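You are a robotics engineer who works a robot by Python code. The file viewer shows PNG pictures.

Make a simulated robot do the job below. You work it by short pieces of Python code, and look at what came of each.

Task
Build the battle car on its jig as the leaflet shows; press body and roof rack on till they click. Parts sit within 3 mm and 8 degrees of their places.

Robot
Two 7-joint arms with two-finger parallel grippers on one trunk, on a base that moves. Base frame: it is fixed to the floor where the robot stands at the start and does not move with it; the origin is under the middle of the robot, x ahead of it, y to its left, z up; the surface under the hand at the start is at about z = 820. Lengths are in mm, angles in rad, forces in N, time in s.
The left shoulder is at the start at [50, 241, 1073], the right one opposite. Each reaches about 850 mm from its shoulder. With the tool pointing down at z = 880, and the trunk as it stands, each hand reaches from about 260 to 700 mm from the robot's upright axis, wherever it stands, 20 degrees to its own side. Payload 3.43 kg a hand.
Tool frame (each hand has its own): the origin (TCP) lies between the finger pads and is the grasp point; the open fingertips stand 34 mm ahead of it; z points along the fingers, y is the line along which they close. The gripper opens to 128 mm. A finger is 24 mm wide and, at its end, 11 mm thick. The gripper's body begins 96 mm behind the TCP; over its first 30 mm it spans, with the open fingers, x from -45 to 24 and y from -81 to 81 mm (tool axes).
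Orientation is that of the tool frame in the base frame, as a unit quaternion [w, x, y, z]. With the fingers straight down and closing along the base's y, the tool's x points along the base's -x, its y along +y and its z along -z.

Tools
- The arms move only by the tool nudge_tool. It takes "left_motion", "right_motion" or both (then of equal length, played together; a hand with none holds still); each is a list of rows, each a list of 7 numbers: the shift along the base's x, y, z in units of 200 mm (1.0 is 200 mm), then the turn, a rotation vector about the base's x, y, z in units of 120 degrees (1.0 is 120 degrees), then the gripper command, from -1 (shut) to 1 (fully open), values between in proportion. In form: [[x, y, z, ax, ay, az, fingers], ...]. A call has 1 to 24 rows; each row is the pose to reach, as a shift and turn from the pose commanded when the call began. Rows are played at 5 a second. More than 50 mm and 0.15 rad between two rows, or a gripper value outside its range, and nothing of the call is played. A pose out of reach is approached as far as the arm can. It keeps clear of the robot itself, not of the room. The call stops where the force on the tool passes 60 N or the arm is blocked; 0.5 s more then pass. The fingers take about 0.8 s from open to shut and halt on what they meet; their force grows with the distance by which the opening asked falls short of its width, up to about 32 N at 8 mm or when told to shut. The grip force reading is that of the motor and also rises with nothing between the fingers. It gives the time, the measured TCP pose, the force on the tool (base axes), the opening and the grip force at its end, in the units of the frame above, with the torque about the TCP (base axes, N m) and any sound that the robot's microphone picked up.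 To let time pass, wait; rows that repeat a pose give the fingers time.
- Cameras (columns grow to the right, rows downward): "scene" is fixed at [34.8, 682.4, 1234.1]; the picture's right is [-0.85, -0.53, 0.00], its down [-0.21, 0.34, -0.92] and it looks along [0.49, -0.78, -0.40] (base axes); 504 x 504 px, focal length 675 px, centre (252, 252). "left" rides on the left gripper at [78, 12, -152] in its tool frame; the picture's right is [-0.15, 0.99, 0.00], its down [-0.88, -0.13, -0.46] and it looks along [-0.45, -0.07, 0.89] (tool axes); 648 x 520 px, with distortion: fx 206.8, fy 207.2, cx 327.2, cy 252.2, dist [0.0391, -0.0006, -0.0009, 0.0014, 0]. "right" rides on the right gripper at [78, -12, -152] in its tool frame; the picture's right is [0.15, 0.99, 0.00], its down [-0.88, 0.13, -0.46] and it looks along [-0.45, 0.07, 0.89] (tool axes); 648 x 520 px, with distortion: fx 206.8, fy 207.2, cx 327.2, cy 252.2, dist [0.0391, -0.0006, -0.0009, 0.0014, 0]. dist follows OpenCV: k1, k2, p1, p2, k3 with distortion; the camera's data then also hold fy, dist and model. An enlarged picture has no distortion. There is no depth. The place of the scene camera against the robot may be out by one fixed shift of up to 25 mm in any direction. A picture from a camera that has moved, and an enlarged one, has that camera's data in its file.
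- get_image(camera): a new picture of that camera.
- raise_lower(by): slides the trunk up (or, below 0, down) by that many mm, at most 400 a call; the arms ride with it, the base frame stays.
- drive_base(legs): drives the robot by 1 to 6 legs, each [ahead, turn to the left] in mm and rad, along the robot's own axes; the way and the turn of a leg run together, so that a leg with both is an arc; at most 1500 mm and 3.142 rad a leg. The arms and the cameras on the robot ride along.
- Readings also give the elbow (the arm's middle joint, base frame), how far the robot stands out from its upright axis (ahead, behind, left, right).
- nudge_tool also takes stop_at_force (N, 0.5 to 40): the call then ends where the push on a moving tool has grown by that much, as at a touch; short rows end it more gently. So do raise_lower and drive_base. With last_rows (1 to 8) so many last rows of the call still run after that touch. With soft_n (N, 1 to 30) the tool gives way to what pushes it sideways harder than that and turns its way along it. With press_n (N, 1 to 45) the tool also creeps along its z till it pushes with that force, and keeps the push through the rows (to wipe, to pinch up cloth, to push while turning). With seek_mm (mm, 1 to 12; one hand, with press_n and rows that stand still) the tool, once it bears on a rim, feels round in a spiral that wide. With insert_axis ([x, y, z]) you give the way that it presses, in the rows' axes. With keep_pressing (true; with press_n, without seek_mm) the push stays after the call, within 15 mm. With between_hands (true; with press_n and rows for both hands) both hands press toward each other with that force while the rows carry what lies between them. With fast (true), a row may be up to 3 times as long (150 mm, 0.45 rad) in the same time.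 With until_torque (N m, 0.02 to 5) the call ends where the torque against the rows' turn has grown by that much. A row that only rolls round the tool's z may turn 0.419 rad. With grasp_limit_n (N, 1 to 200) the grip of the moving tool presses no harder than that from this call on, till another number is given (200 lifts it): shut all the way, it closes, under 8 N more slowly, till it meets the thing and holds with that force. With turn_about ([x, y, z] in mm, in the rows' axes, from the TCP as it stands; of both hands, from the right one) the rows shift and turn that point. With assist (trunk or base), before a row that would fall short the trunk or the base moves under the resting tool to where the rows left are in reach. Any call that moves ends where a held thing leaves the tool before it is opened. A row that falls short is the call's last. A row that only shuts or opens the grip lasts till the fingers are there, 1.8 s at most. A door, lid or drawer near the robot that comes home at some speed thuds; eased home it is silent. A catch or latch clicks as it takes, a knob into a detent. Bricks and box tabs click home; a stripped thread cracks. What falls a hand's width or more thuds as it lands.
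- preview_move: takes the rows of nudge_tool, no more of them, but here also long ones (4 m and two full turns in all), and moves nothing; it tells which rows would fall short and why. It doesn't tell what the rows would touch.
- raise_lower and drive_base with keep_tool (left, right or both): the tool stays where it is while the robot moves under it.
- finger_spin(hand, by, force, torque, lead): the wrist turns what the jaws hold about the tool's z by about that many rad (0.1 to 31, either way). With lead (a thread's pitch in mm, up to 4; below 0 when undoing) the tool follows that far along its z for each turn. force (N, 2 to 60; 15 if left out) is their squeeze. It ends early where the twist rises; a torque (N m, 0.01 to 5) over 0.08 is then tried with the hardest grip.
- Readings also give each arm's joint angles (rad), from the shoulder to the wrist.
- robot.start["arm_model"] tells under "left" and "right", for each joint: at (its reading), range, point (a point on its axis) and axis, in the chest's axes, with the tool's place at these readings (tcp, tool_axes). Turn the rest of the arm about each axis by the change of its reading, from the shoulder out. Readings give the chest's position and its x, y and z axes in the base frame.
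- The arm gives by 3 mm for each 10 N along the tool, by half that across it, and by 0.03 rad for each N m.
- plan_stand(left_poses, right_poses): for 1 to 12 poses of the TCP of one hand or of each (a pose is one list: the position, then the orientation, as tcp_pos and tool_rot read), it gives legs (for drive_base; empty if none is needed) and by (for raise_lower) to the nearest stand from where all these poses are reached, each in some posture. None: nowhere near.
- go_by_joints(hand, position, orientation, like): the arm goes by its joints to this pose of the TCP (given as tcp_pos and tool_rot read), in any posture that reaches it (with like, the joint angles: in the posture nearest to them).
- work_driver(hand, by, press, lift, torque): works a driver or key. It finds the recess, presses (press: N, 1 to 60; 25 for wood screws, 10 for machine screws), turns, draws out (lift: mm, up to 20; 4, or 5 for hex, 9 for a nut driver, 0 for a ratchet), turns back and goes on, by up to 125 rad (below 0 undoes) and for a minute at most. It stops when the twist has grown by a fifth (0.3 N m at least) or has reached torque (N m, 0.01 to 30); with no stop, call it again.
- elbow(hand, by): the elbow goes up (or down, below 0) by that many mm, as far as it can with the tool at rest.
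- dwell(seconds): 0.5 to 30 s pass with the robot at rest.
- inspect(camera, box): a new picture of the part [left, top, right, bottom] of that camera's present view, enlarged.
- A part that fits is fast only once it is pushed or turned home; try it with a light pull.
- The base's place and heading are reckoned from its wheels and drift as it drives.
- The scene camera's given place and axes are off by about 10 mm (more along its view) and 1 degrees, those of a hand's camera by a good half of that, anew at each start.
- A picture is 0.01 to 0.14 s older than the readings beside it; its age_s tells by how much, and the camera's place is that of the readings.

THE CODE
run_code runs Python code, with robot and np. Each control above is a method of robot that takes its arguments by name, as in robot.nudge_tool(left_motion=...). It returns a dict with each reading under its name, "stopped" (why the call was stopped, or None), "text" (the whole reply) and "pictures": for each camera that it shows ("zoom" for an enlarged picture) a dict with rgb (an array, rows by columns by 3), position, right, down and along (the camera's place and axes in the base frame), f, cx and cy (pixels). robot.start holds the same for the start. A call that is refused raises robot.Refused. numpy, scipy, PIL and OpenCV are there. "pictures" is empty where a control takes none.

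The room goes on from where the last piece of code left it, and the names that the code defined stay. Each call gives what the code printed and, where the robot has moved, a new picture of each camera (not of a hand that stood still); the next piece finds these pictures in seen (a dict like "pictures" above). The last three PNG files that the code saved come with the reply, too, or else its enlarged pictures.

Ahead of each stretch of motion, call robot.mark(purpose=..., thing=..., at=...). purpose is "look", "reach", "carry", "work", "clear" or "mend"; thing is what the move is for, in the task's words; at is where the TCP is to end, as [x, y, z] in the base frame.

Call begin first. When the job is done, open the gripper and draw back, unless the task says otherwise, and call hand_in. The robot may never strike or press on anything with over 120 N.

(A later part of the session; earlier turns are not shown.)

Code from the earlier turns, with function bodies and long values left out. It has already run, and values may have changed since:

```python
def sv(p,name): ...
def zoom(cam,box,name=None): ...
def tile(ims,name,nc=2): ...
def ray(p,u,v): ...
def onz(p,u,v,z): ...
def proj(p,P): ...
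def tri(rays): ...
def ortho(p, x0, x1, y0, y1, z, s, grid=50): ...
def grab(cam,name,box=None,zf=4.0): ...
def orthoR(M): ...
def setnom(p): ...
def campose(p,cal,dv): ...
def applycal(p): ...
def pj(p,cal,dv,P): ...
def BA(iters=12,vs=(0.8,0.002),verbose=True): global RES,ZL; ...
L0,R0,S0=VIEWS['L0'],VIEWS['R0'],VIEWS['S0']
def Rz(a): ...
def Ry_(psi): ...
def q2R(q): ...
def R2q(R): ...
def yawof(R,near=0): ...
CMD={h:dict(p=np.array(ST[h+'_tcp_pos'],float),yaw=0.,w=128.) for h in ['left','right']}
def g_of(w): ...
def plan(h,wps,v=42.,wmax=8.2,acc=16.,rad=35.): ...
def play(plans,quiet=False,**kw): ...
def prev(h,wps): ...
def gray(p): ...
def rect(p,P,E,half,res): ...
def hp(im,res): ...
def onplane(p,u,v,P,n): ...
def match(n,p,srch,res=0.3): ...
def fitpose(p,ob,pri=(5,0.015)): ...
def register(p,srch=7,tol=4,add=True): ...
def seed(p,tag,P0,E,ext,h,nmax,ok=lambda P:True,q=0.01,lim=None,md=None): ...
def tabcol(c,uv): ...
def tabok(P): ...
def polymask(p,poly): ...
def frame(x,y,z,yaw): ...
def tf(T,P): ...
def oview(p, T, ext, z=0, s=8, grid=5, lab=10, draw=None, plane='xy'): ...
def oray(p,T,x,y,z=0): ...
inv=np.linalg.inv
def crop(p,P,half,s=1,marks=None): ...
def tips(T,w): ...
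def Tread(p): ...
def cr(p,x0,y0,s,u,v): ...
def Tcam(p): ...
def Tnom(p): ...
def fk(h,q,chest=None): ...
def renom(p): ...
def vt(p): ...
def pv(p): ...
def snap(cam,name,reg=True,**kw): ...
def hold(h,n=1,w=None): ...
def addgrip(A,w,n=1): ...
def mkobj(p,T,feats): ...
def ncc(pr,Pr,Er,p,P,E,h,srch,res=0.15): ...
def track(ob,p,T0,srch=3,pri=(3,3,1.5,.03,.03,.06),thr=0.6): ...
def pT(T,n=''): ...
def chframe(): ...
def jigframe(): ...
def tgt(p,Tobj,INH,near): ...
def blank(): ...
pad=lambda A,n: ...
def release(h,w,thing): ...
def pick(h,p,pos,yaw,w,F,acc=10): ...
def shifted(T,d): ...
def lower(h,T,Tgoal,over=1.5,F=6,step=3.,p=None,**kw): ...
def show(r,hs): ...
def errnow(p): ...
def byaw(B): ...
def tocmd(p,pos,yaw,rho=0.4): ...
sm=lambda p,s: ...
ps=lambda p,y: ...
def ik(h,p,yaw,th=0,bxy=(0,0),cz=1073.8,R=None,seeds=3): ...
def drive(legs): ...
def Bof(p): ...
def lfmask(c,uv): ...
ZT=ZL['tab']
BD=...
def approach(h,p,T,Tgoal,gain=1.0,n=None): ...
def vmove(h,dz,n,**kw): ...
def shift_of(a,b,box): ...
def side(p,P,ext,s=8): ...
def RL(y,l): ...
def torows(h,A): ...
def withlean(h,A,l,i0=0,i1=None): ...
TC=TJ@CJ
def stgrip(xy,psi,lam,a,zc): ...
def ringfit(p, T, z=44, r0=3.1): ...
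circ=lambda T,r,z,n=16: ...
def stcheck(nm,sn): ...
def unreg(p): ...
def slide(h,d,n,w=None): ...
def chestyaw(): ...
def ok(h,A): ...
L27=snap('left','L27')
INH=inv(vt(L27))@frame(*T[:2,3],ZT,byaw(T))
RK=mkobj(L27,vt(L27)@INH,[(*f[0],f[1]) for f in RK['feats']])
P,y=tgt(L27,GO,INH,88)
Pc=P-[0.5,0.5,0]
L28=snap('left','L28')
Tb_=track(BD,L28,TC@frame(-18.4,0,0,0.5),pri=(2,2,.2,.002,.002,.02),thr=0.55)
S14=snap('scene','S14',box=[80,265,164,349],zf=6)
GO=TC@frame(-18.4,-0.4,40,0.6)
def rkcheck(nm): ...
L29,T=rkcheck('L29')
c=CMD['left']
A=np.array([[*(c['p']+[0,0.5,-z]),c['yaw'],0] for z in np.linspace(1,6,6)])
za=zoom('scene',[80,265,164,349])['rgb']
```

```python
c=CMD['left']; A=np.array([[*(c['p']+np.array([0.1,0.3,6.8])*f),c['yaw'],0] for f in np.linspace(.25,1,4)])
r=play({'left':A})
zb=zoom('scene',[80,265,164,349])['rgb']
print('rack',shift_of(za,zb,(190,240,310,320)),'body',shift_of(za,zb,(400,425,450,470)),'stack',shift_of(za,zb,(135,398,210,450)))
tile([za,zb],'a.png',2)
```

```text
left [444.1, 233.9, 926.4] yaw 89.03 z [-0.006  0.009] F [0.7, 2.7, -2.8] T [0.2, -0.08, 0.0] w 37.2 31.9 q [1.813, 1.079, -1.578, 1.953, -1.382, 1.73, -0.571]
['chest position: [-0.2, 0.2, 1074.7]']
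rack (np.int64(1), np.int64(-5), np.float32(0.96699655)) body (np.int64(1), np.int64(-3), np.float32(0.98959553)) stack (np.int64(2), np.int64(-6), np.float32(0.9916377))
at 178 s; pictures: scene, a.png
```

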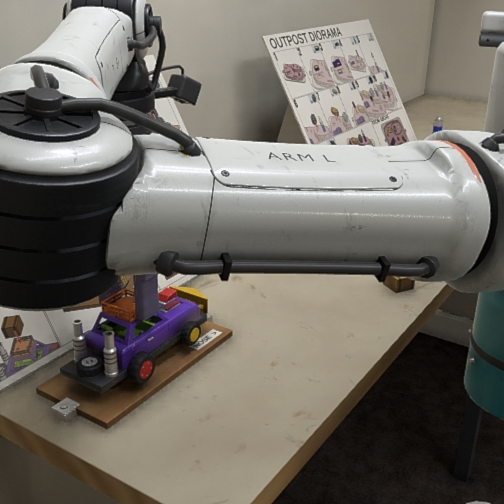

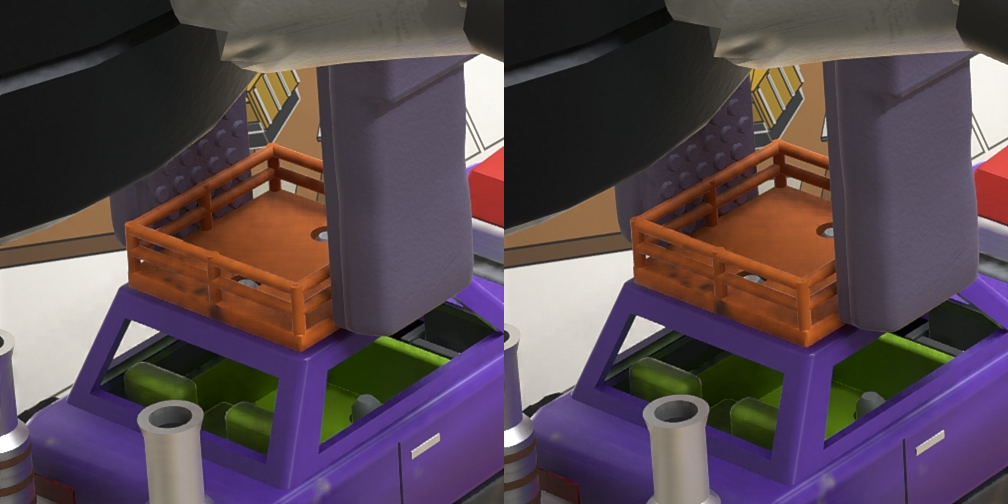

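```python
robot.mark(purpose='clear',thing='roof rack',at=[444,236,925.5])
c=CMD['left']; r=play({'left':addgrip(np.array([[*(c['p']+[0,0,-z]),c['yaw'],0] for z in (1.6,3.0)]),52)}); assert r['left_gripper_width']>46
Tcr=frame(277.5,-99.55,ZT,57.2+180)   # x toward the camera side; straps run along y
c=CMD['left']['p']; G=Tcr[:3,3]+[0,0,45]
A=plan('left',[((c[0],c[1]-2,958),89,52),((G[0]+35,G[1]+70,925),60,46),((G[0]+1,G[1]+2,905),57.2,46),((G[0]+1,G[1]+2,884),57.2,46)],rad=[14,40,10],v=44); ok('left',np.vstack([A,A[-1]-[0,0,22,0,0]]))
robot.mark(purpose='reach',thing='crate',at=G.round(1).tolist())
r=play({'left':A})
L30=snap('left','L30'); S15=snap('scene','S15',box=[30,260,240,430])
tile([oview(L30,Tcr,(-24,24,-24,24),z=20,s=9),S15['rgb']],'a.png',2)
```

```text
left [442.5, 234.5, 925.4] yaw 88.87 z [-0.006  0.   ] F [1.0, -0.4, 0.3] T [-0.02, 0.02, -0.02] w 52.3 0.0 q [1.808, 1.086, -1.576, 1.957, -1.384, 1.719, -0.576]
['chest position: [-0.5, -0.1, 1074.7]']
14 every row is in reach
left [278.2, -100.9, 884.0] yaw 57.13 z [-0.009  0.004] F [0.6, 0.4, 0.0] T [0.0, -0.01, 0.02] w 46.3 0.0 q [1.766, 0.024, -1.581, 1.883, -1.377, 1.506, -0.166]
['chest position: [-0.5, -0.1, 1075.1]']
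L30 matched 16 good {'tab': 16} med 0.19 [-0.38 -0.4  -0.13] [ 0.9 -0.4 -1.2]
L30 vis tcp [278.37 -99.31 884.1 ] yaw 57.08 tilt [-0.0079  0.0049] vis-cmd [-0.13 -1.76  0.1 ] -0.12
at 183 s; pictures: scene, left, a.png
```

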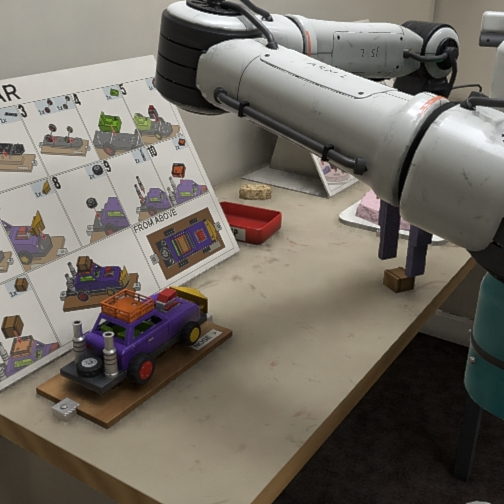

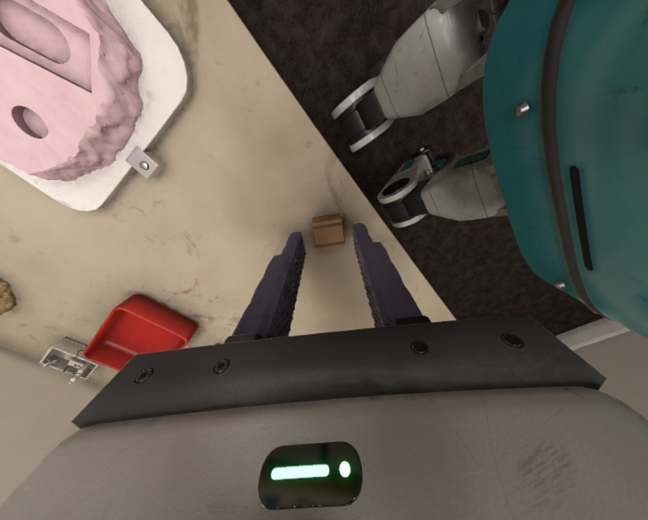

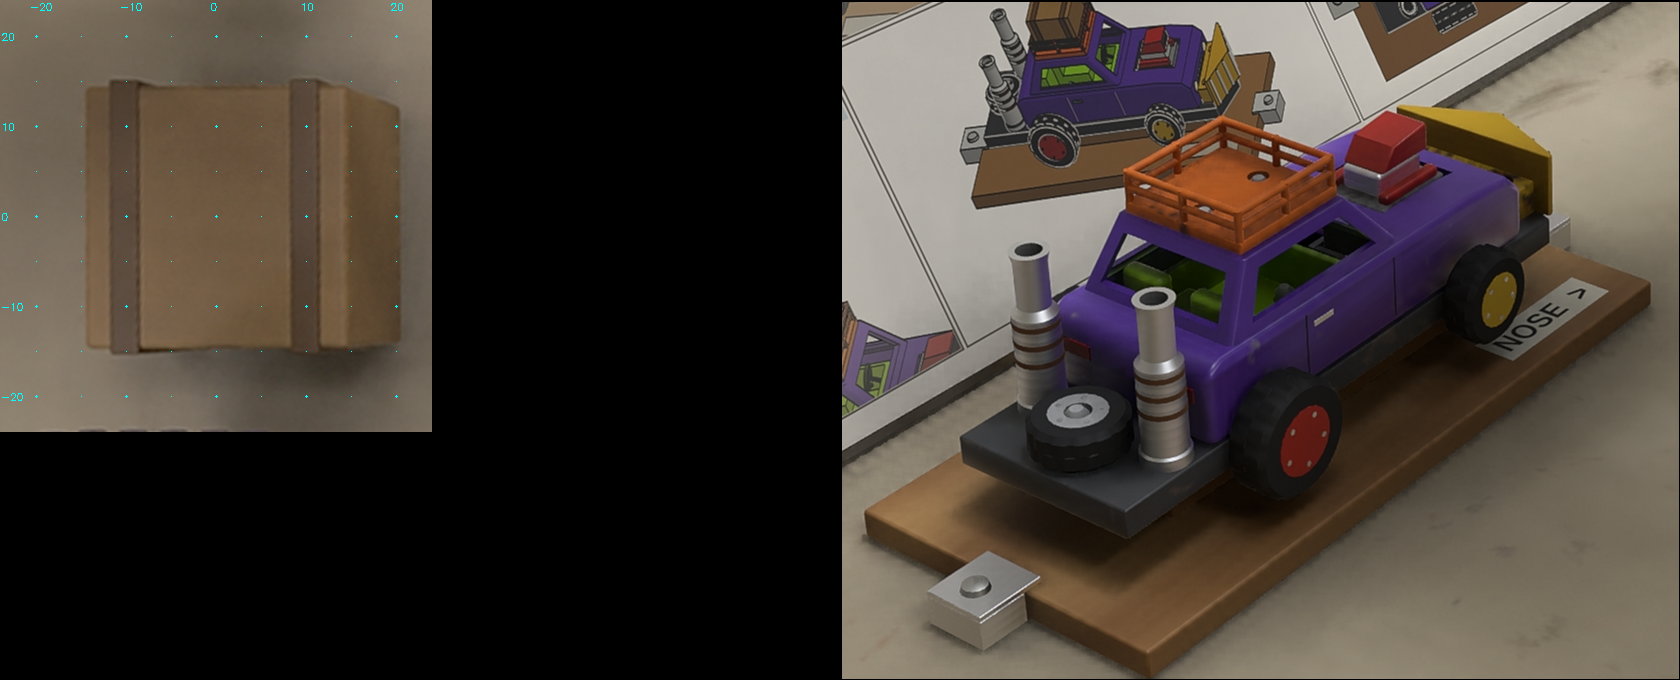

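```python
CR=mkobj(L30,Tcr,[(sx*12,sy*13,20,3.5) for sx in(-1,1) for sy in(-1,1)])
d=Tcr[:3,3]+[0,0,45.2]-vt(L30)[:3,3]; d[:2]*=0.8; print(d)
r=play({'left':addgrip(addgrip(slide('left',d,4,42),42),0)},grasp_limit_n=14)
L31=snap('left','L31'); print(tf(inv(Tcr),tips(vt(L31),29)).round(1))
tile([oview(L31,Tcr,(-24,24,-24,24),z=z,s=9) for z in (20,0)],'a.png',2)
```

```text
[ -0.69581047  -0.19348223 -19.28981066]
left [274.7, -100.6, 865.6] yaw 57.23 z [-0.008  0.007] F [0.4, -0.2, 0.5] T [-0.01, 0.0, -0.02] w 30.1 12.4 q [1.738, 0.016, -1.618, 1.892, -1.415, 1.478, -0.15]
['chest position: [-0.5, -0.1, 1075.1]']
L31 matched 16 good {'tab': 16} med 0.17 [-0.05 -0.42 -0.13] [-1.  -0.8 -1.4]
L31 vis tcp [ 276.04 -100.24  865.51] yaw 57.14 tilt [-0.008  0.005] vis-cmd [-1.76 -2.5   0.8 ] -0.06
[[-10.6  13.3  11.8]
 [-10.6 -15.7  12. ]
 [ 13.4  13.3  11.8]
 [ 13.4 -15.7  12. ]]
at 185 s; pictures: scene, left, a.png
```

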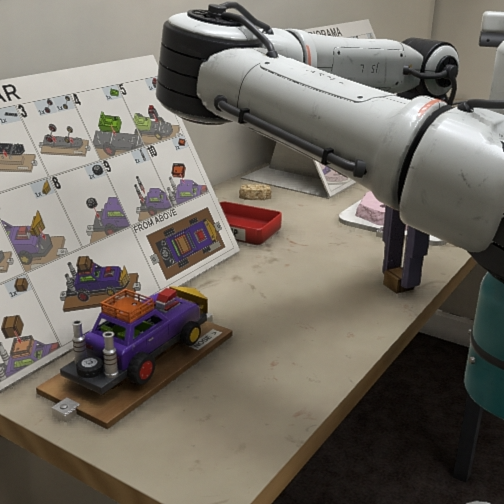

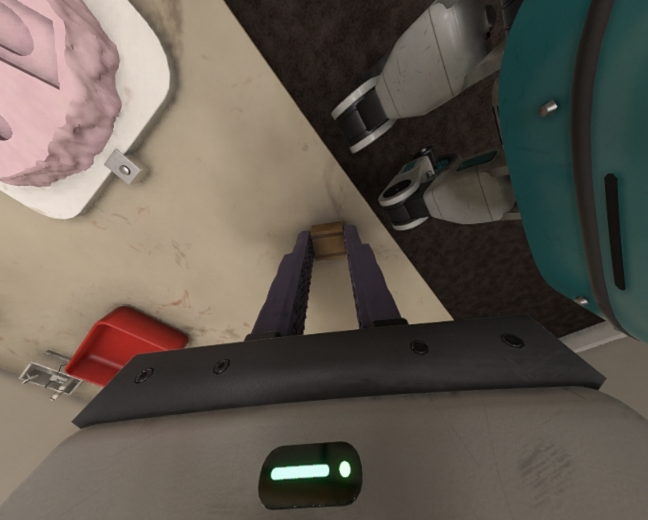

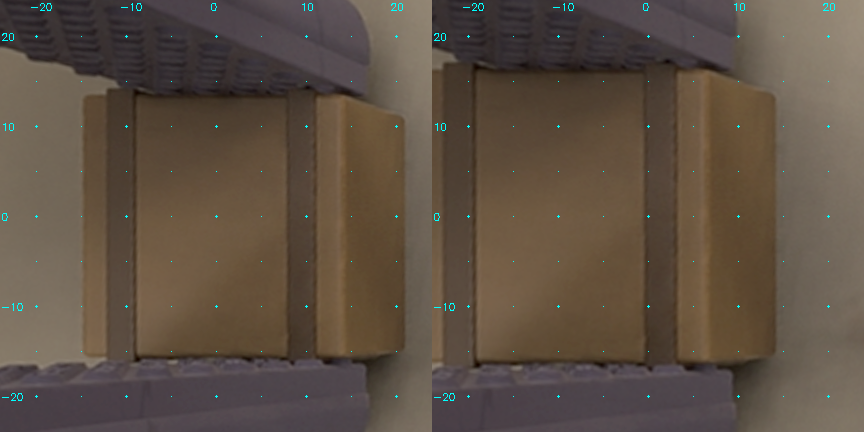

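```python
T=Tcr@frame(-0.3,-1.1,0,-0.1); INH=inv(vt(L31))@T
GO=TC@frame(-18.3,-0.3,43,0.6); P,y=tgt(L31,GO,INH,88); print(P,y)
c=CMD['left']['p']; Pc=P-[-1.2,-1.2,0]
A=plan('left',[((c[0]+3,c[1]+5,915),58,0),((Pc[0]-20,Pc[1]-45,970),y,0),((Pc[0],Pc[1],968),y,0),(Pc+[0,0,14],y,0)],rad=[25,25,8],v=44); ok('left',np.vstack([A,A[-1]-[0,0,15,0,0]]))
robot.mark(purpose='carry',thing='crate',at=P.round(1).tolist())
r=play({'left':A})
L32=snap('left','L32'); T=vt(L32)@INH; pT(inv(TC)@T,'crate in car')
tile([oview(L32,T,(-24,24,-24,24),z=20,s=9),oview(L32,GO,(-24,28,-24,24),z=8,s=9),zoom('scene',[80,255,164,339])['rgb']],'a.png',3)
```

```text
[443.35000029 234.95701857 938.39603164] 89.07909417133509
14 every row is in reach
left [442.1, 234.5, 954.0] yaw 89.19 z [-0.006  0.003] F [0.0, -0.2, -0.4] T [0.0, 0.01, 0.02] w 29.9 12.3 q [1.845, 1.07, -1.531, 1.929, -1.342, 1.791, -0.571]
['chest position: [-0.5, -0.1, 1074.5]']
L32 matched 47 good {'tab': 9, 'jb': 2, 'lf': 33} med 0.11 [ 0.3  -0.65 -0.8 ] [ 0.1  1.6 -0.5]
L32 vis tcp [442.58 235.83 953.23] yaw 89.08 tilt [-0.0062  0.003 ] vis-cmd [-1.97 -0.33  0.83] -0.00
crate in car [-19.28  -1.38  57.84] yaw 0.60 tilt [ 0.0031 -0.0031]
at 188 s; pictures: scene, left, a.png
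```

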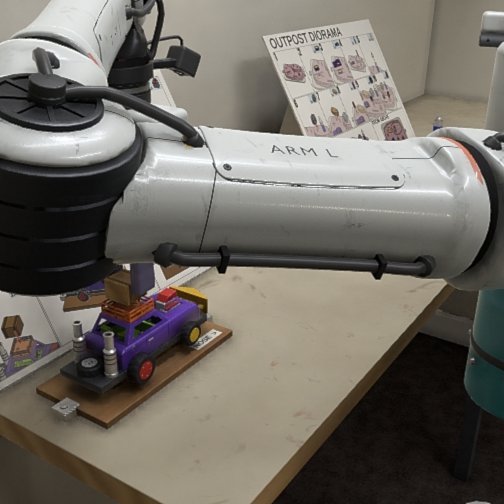

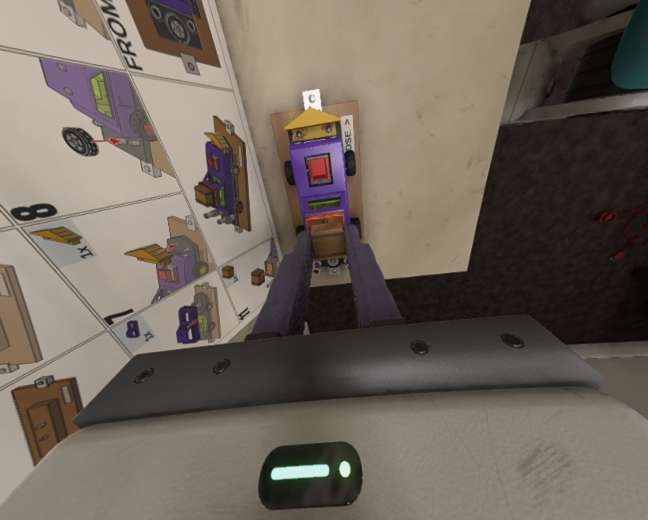

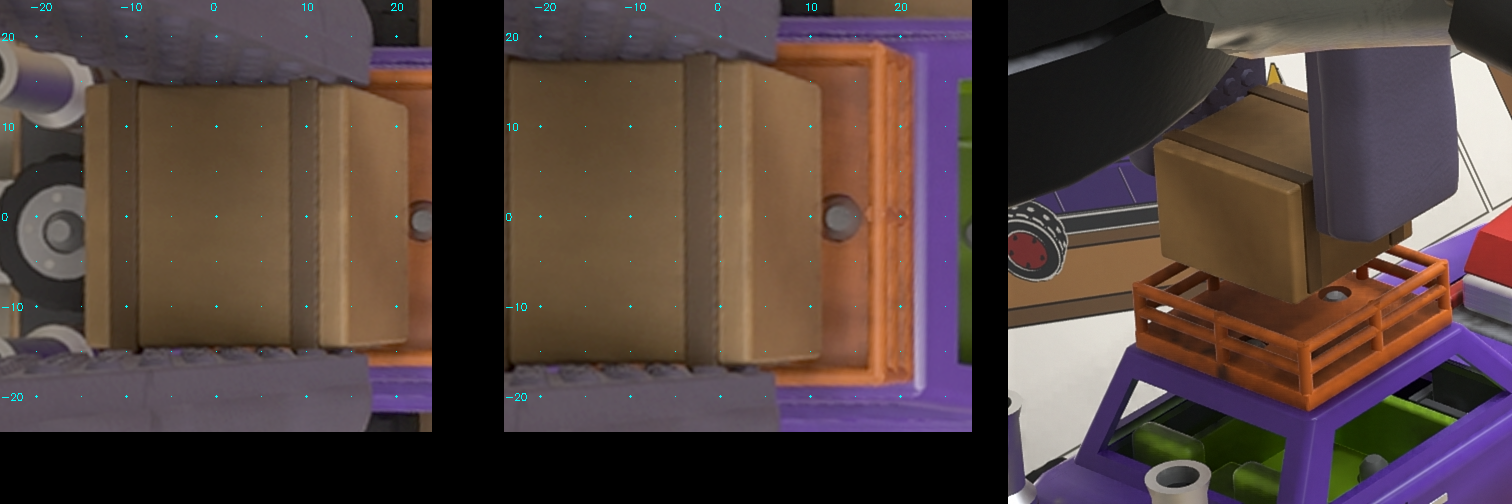

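```python
GO=GO@frame(0.3,0.2,0,0)
r=lower('left',T,shifted(GO,[-0.3,0.6,0]),F=4,over=1.5,step=1.5,p=L32)
L33=snap('left','L33'); T=vt(L33)@INH; pT(inv(GO)@T,'crate in rack')
tile([oview(L33,GO,(-24,28,-24,24),z=20,s=9),zoom('scene',[80,255,164,339])['rgb']],'a.png',2)
```

```text
lower [  0.95  -0.71 -14.84] dyaw 0.00
left [444.1, 232.7, 940.9] yaw 89.19 z [-0.006  0.003] F [0.3, 0.9, 0.9] T [0.03, 0.01, 0.02] w 29.9 11.9 q [1.815, 1.066, -1.541, 1.936, -1.368, 1.759, -0.569]
['chest position: [-0.5, -0.1, 1074.5]', "stopped in row 11 (left hand): the force on the tool changed by as much as was asked; the commanded pose now lies on the row's line, as far along as the tool got"]
aim [445.5 235.4 936.1  89.1   0. ]
L33 matched 42 good {'tab': 7, 'jb': 2, 'lf': 30} med 0.10 [ 0.46 -0.41 -1.46] [0.7 0.5 0.4]
L33 vis tcp [444.9  233.11 938.85] yaw 89.05 tilt [-0.0055  0.0029] vis-cmd [-0.6  -2.33 -2.05] -0.03
crate in rack [1.39 1.12 0.46] yaw -0.03 tilt [ 0.0029 -0.0039]
at 191 s; pictures: scene, left, a.png
```

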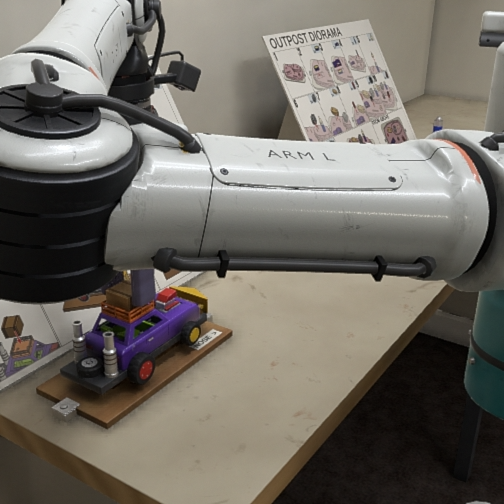

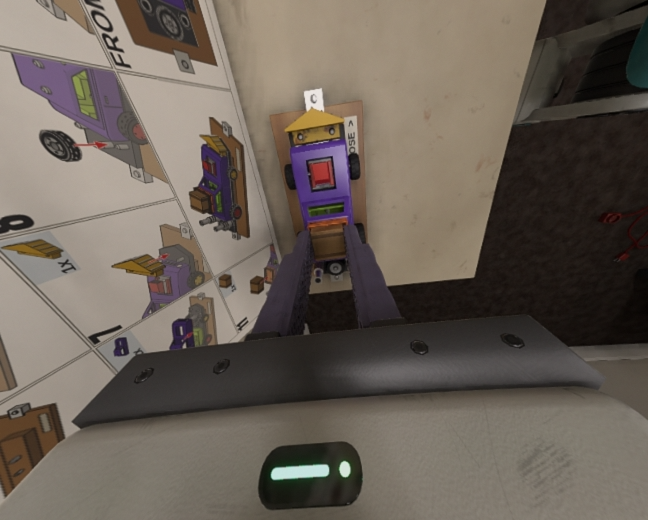

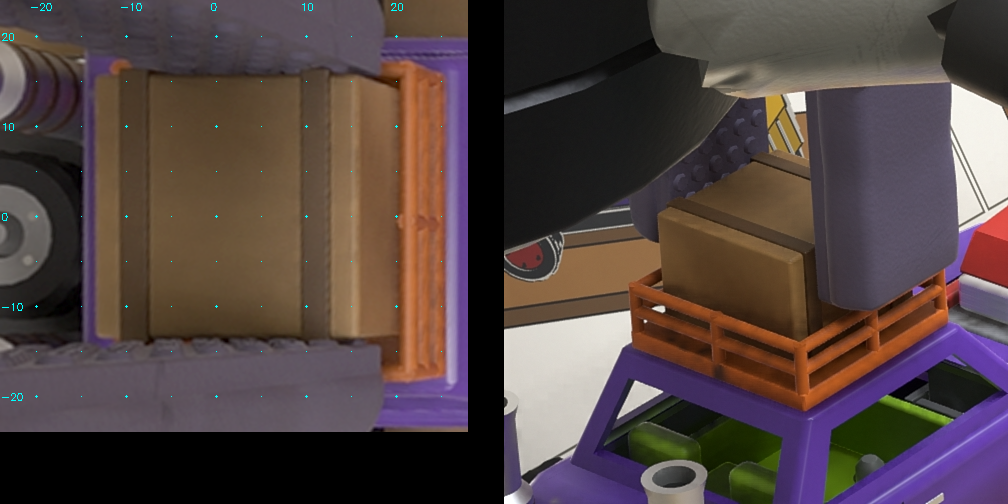

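```python
c=CMD['left']
robot.mark(purpose='clear',thing='crate',at=[335,150,1000])
r=play({'left':addgrip(np.array([[*(c['p']+[-0.5,0.6,0]),c['yaw'],0]]*2),46)}); assert r['left_gripper_width']>40
c=CMD['left']['p']
A=plan('left',[((c[0],c[1],985),89,50),((335,150,1000),89,110)],rad=[15],v=36); ok('left',A)
r=play({'left':A})
L34=snap('left','L34'); S16=snap('scene','S16',box=[30,250,240,430])
tile([crop(L34,tf(TC,[0,0,25]),(330,330),1.1),S16['rgb']],'a.png',2)
```

```text
left [443.9, 232.1, 937.3] yaw 89.11 z [-0.007  0.001] F [0.2, 0.0, -0.7] T [0.02, -0.02, -0.01] w 45.7 0.0 q [1.812, 1.07, -1.541, 1.941, -1.368, 1.758, -0.567]
['chest position: [-0.4, -0.1, 1074.5]']
8 every row is in reach
left [333.3, 145.4, 997.5] yaw 89.27 z [-0.007 -0.001] F [0.5, -0.8, 0.5] T [-0.01, 0.02, -0.02] w 110.0 0.1 q [1.991, 0.895, -1.433, 2.199, -1.066, 1.778, -0.08]
['chest position: [-0.4, -0.1, 1074.5]']
L34 matched 66 good {'tab': 12, 'jb': 4, 'lf': 45} med 0.14 [ 0.43 -0.67 -0.03] [ 0.7  1.2 -1.4]
L34 vis tcp [333.78 146.87 998.51] yaw 89.16 tilt [-0.0085 -0.0008] vis-cmd [-1.22 -3.13 -1.49] 0.16
at 194 s; pictures: scene, left, a.png
```

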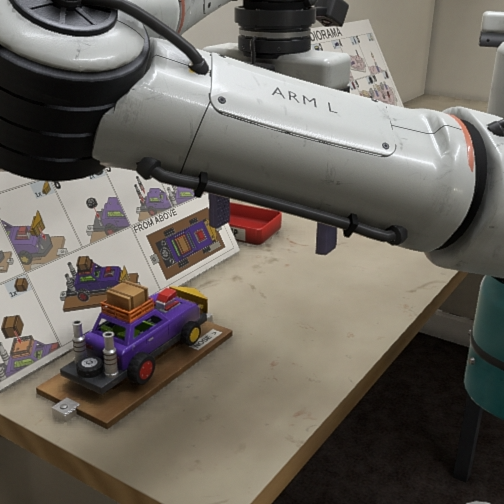

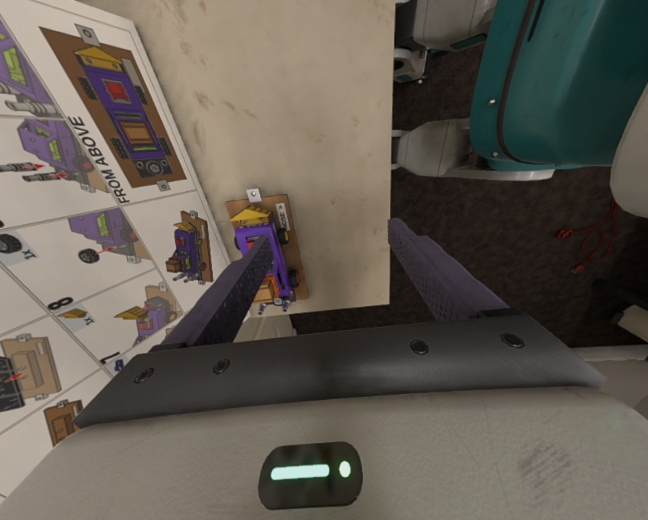

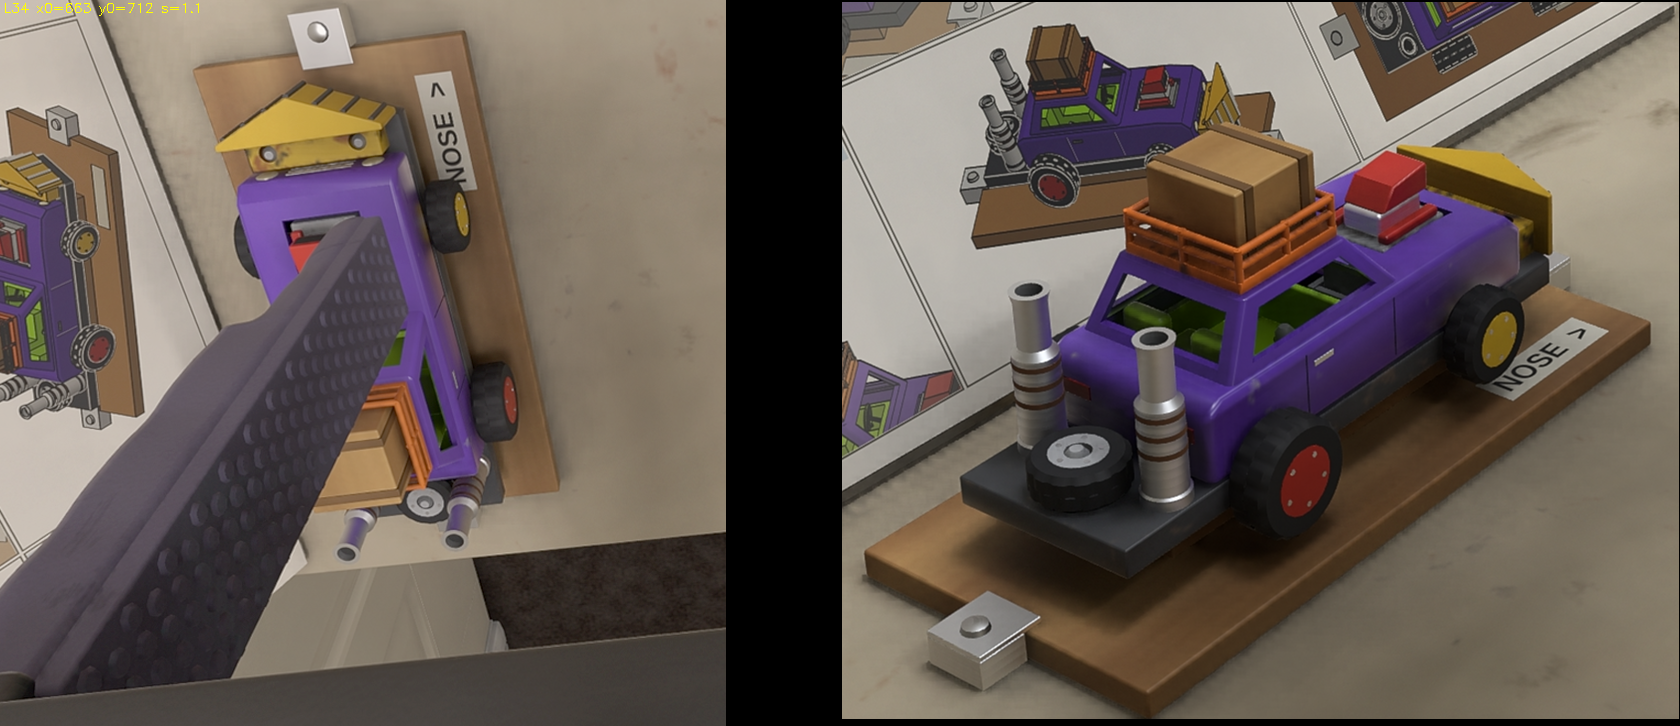

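```python
Lr=lambda u,v: ray(L34,683+u/1.1,712+v/1.1); Sr=lambda u,v: ray(S16,u-840,v)
u_=proj(L34,tf(TC,[0,0,25]))[0]; x0,y0=int(u_[0]-330),int(u_[1]-330); Lr=lambda u,v: ray(L34,x0+u/1.1,y0+v/1.1)
for n,a,b in (('far stack top',(346,551),(1028.5,290)),('near stack top',(455,539),(1153,338)),('spare pin',(425,502),(1076,448)),('crate corner',(377,499),(1238,194)),('ram tip',(305,84),(1506,157))):
    P,e=tri([Lr(*a),Sr(*b)]); print(n,tf(inv(TC),P).round(1),np.round(e,1))
R25=snap('right','R25'); T0=frame(0,0,ZT,-90)
tile([oview(p,T0,(60,800,200,720),z=8,s=1.0,grid=0) for p in (R0,R25)],'a.png',2)
tile([oview(S16,GO,(-24,24,-24,24),z=20,s=8),oview(S16,GO,(-24,24,-24,24),z=8,s=8)],'b.png',2)
```

```text
far stack top [-66.3  19.8  43.5] [0.2 0.2]
near stack top [-65.9 -20.6  43.8] [0.3 0.3]
spare pin [-74.3  -0.5  10.7] [0.3 0.3]
crate corner [-27.   -9.7  63.1] [2.6 2.6]
ram tip [94.2 -3.  16.6] [2.7 2.7]
R25 matched 46 good {'tab': 18, 'l2': 28} med 0.19 [0.2  0.83 0.28] [ 0.3  0.4 -0. ]
R25 vis tcp [ 228.2  -402.83  998.88] yaw -74.60 tilt [-0.0034  0.0478] vis-cmd [-0.24 -1.   -1.52] 0.01
at 194 s; pictures: a.png, b.png
```

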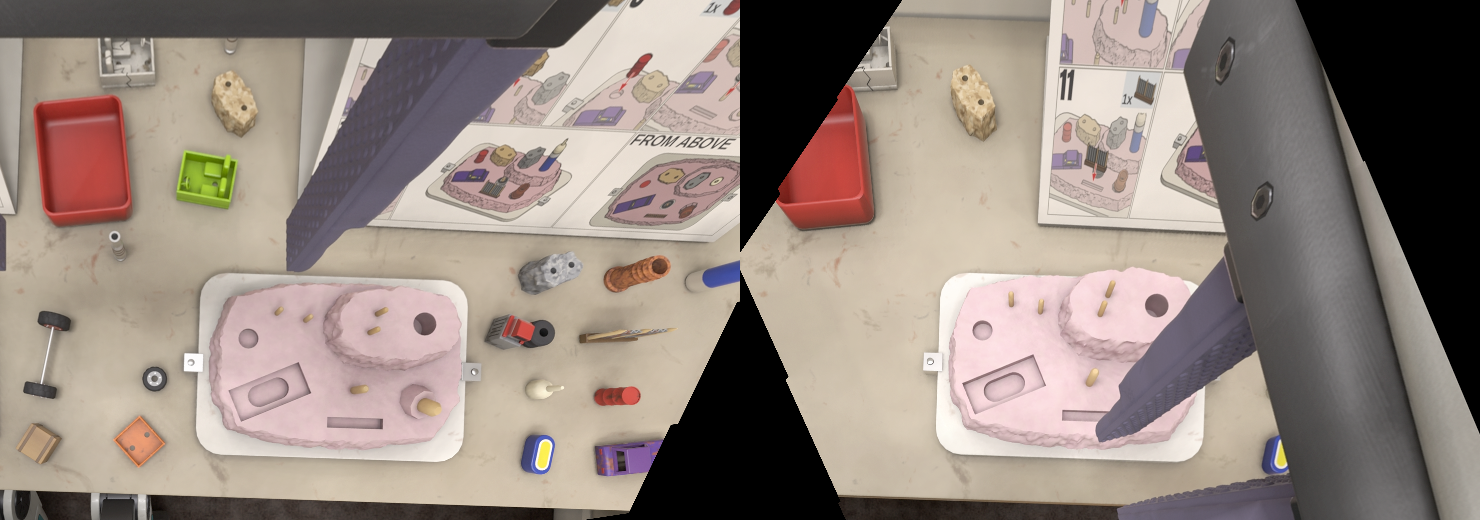

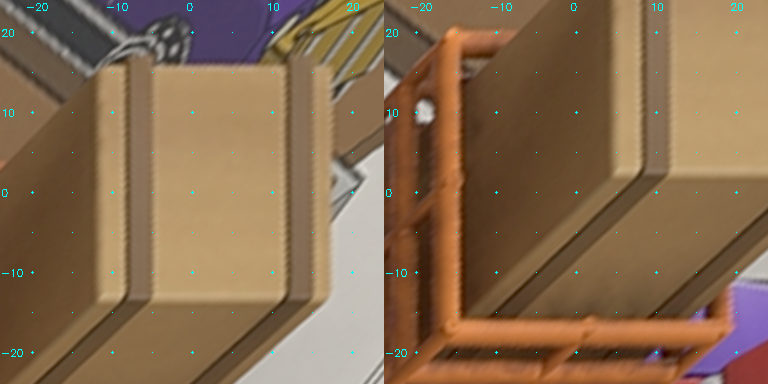

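```python
tile([oview(L34,GO,(-24,24,-24,24),z=20,s=8),oview(L34,GO,(-24,24,-24,24),z=8,s=8),oview(L34,TC,(60,100,-30,30),z=10,s=6.4)],'a.png',3)
```

```text
at 194 s; pictures: a.png
```

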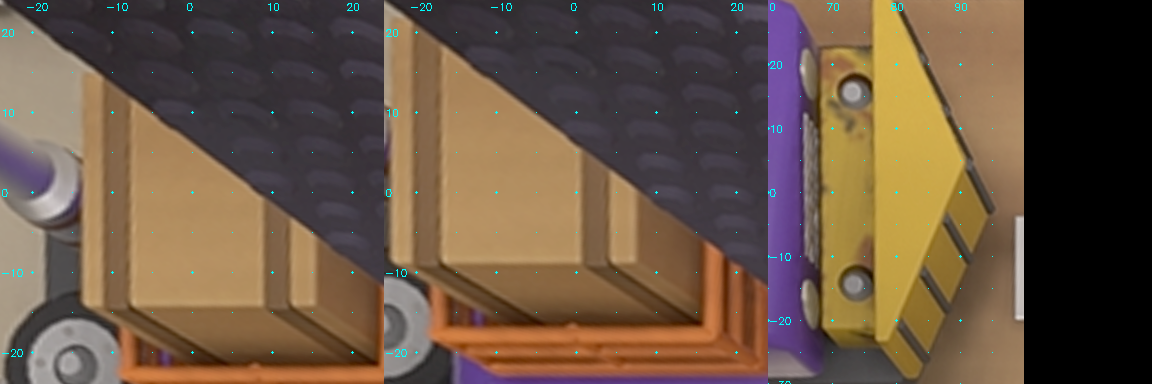

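Request:
hand_in()

```text
Handed in.
```

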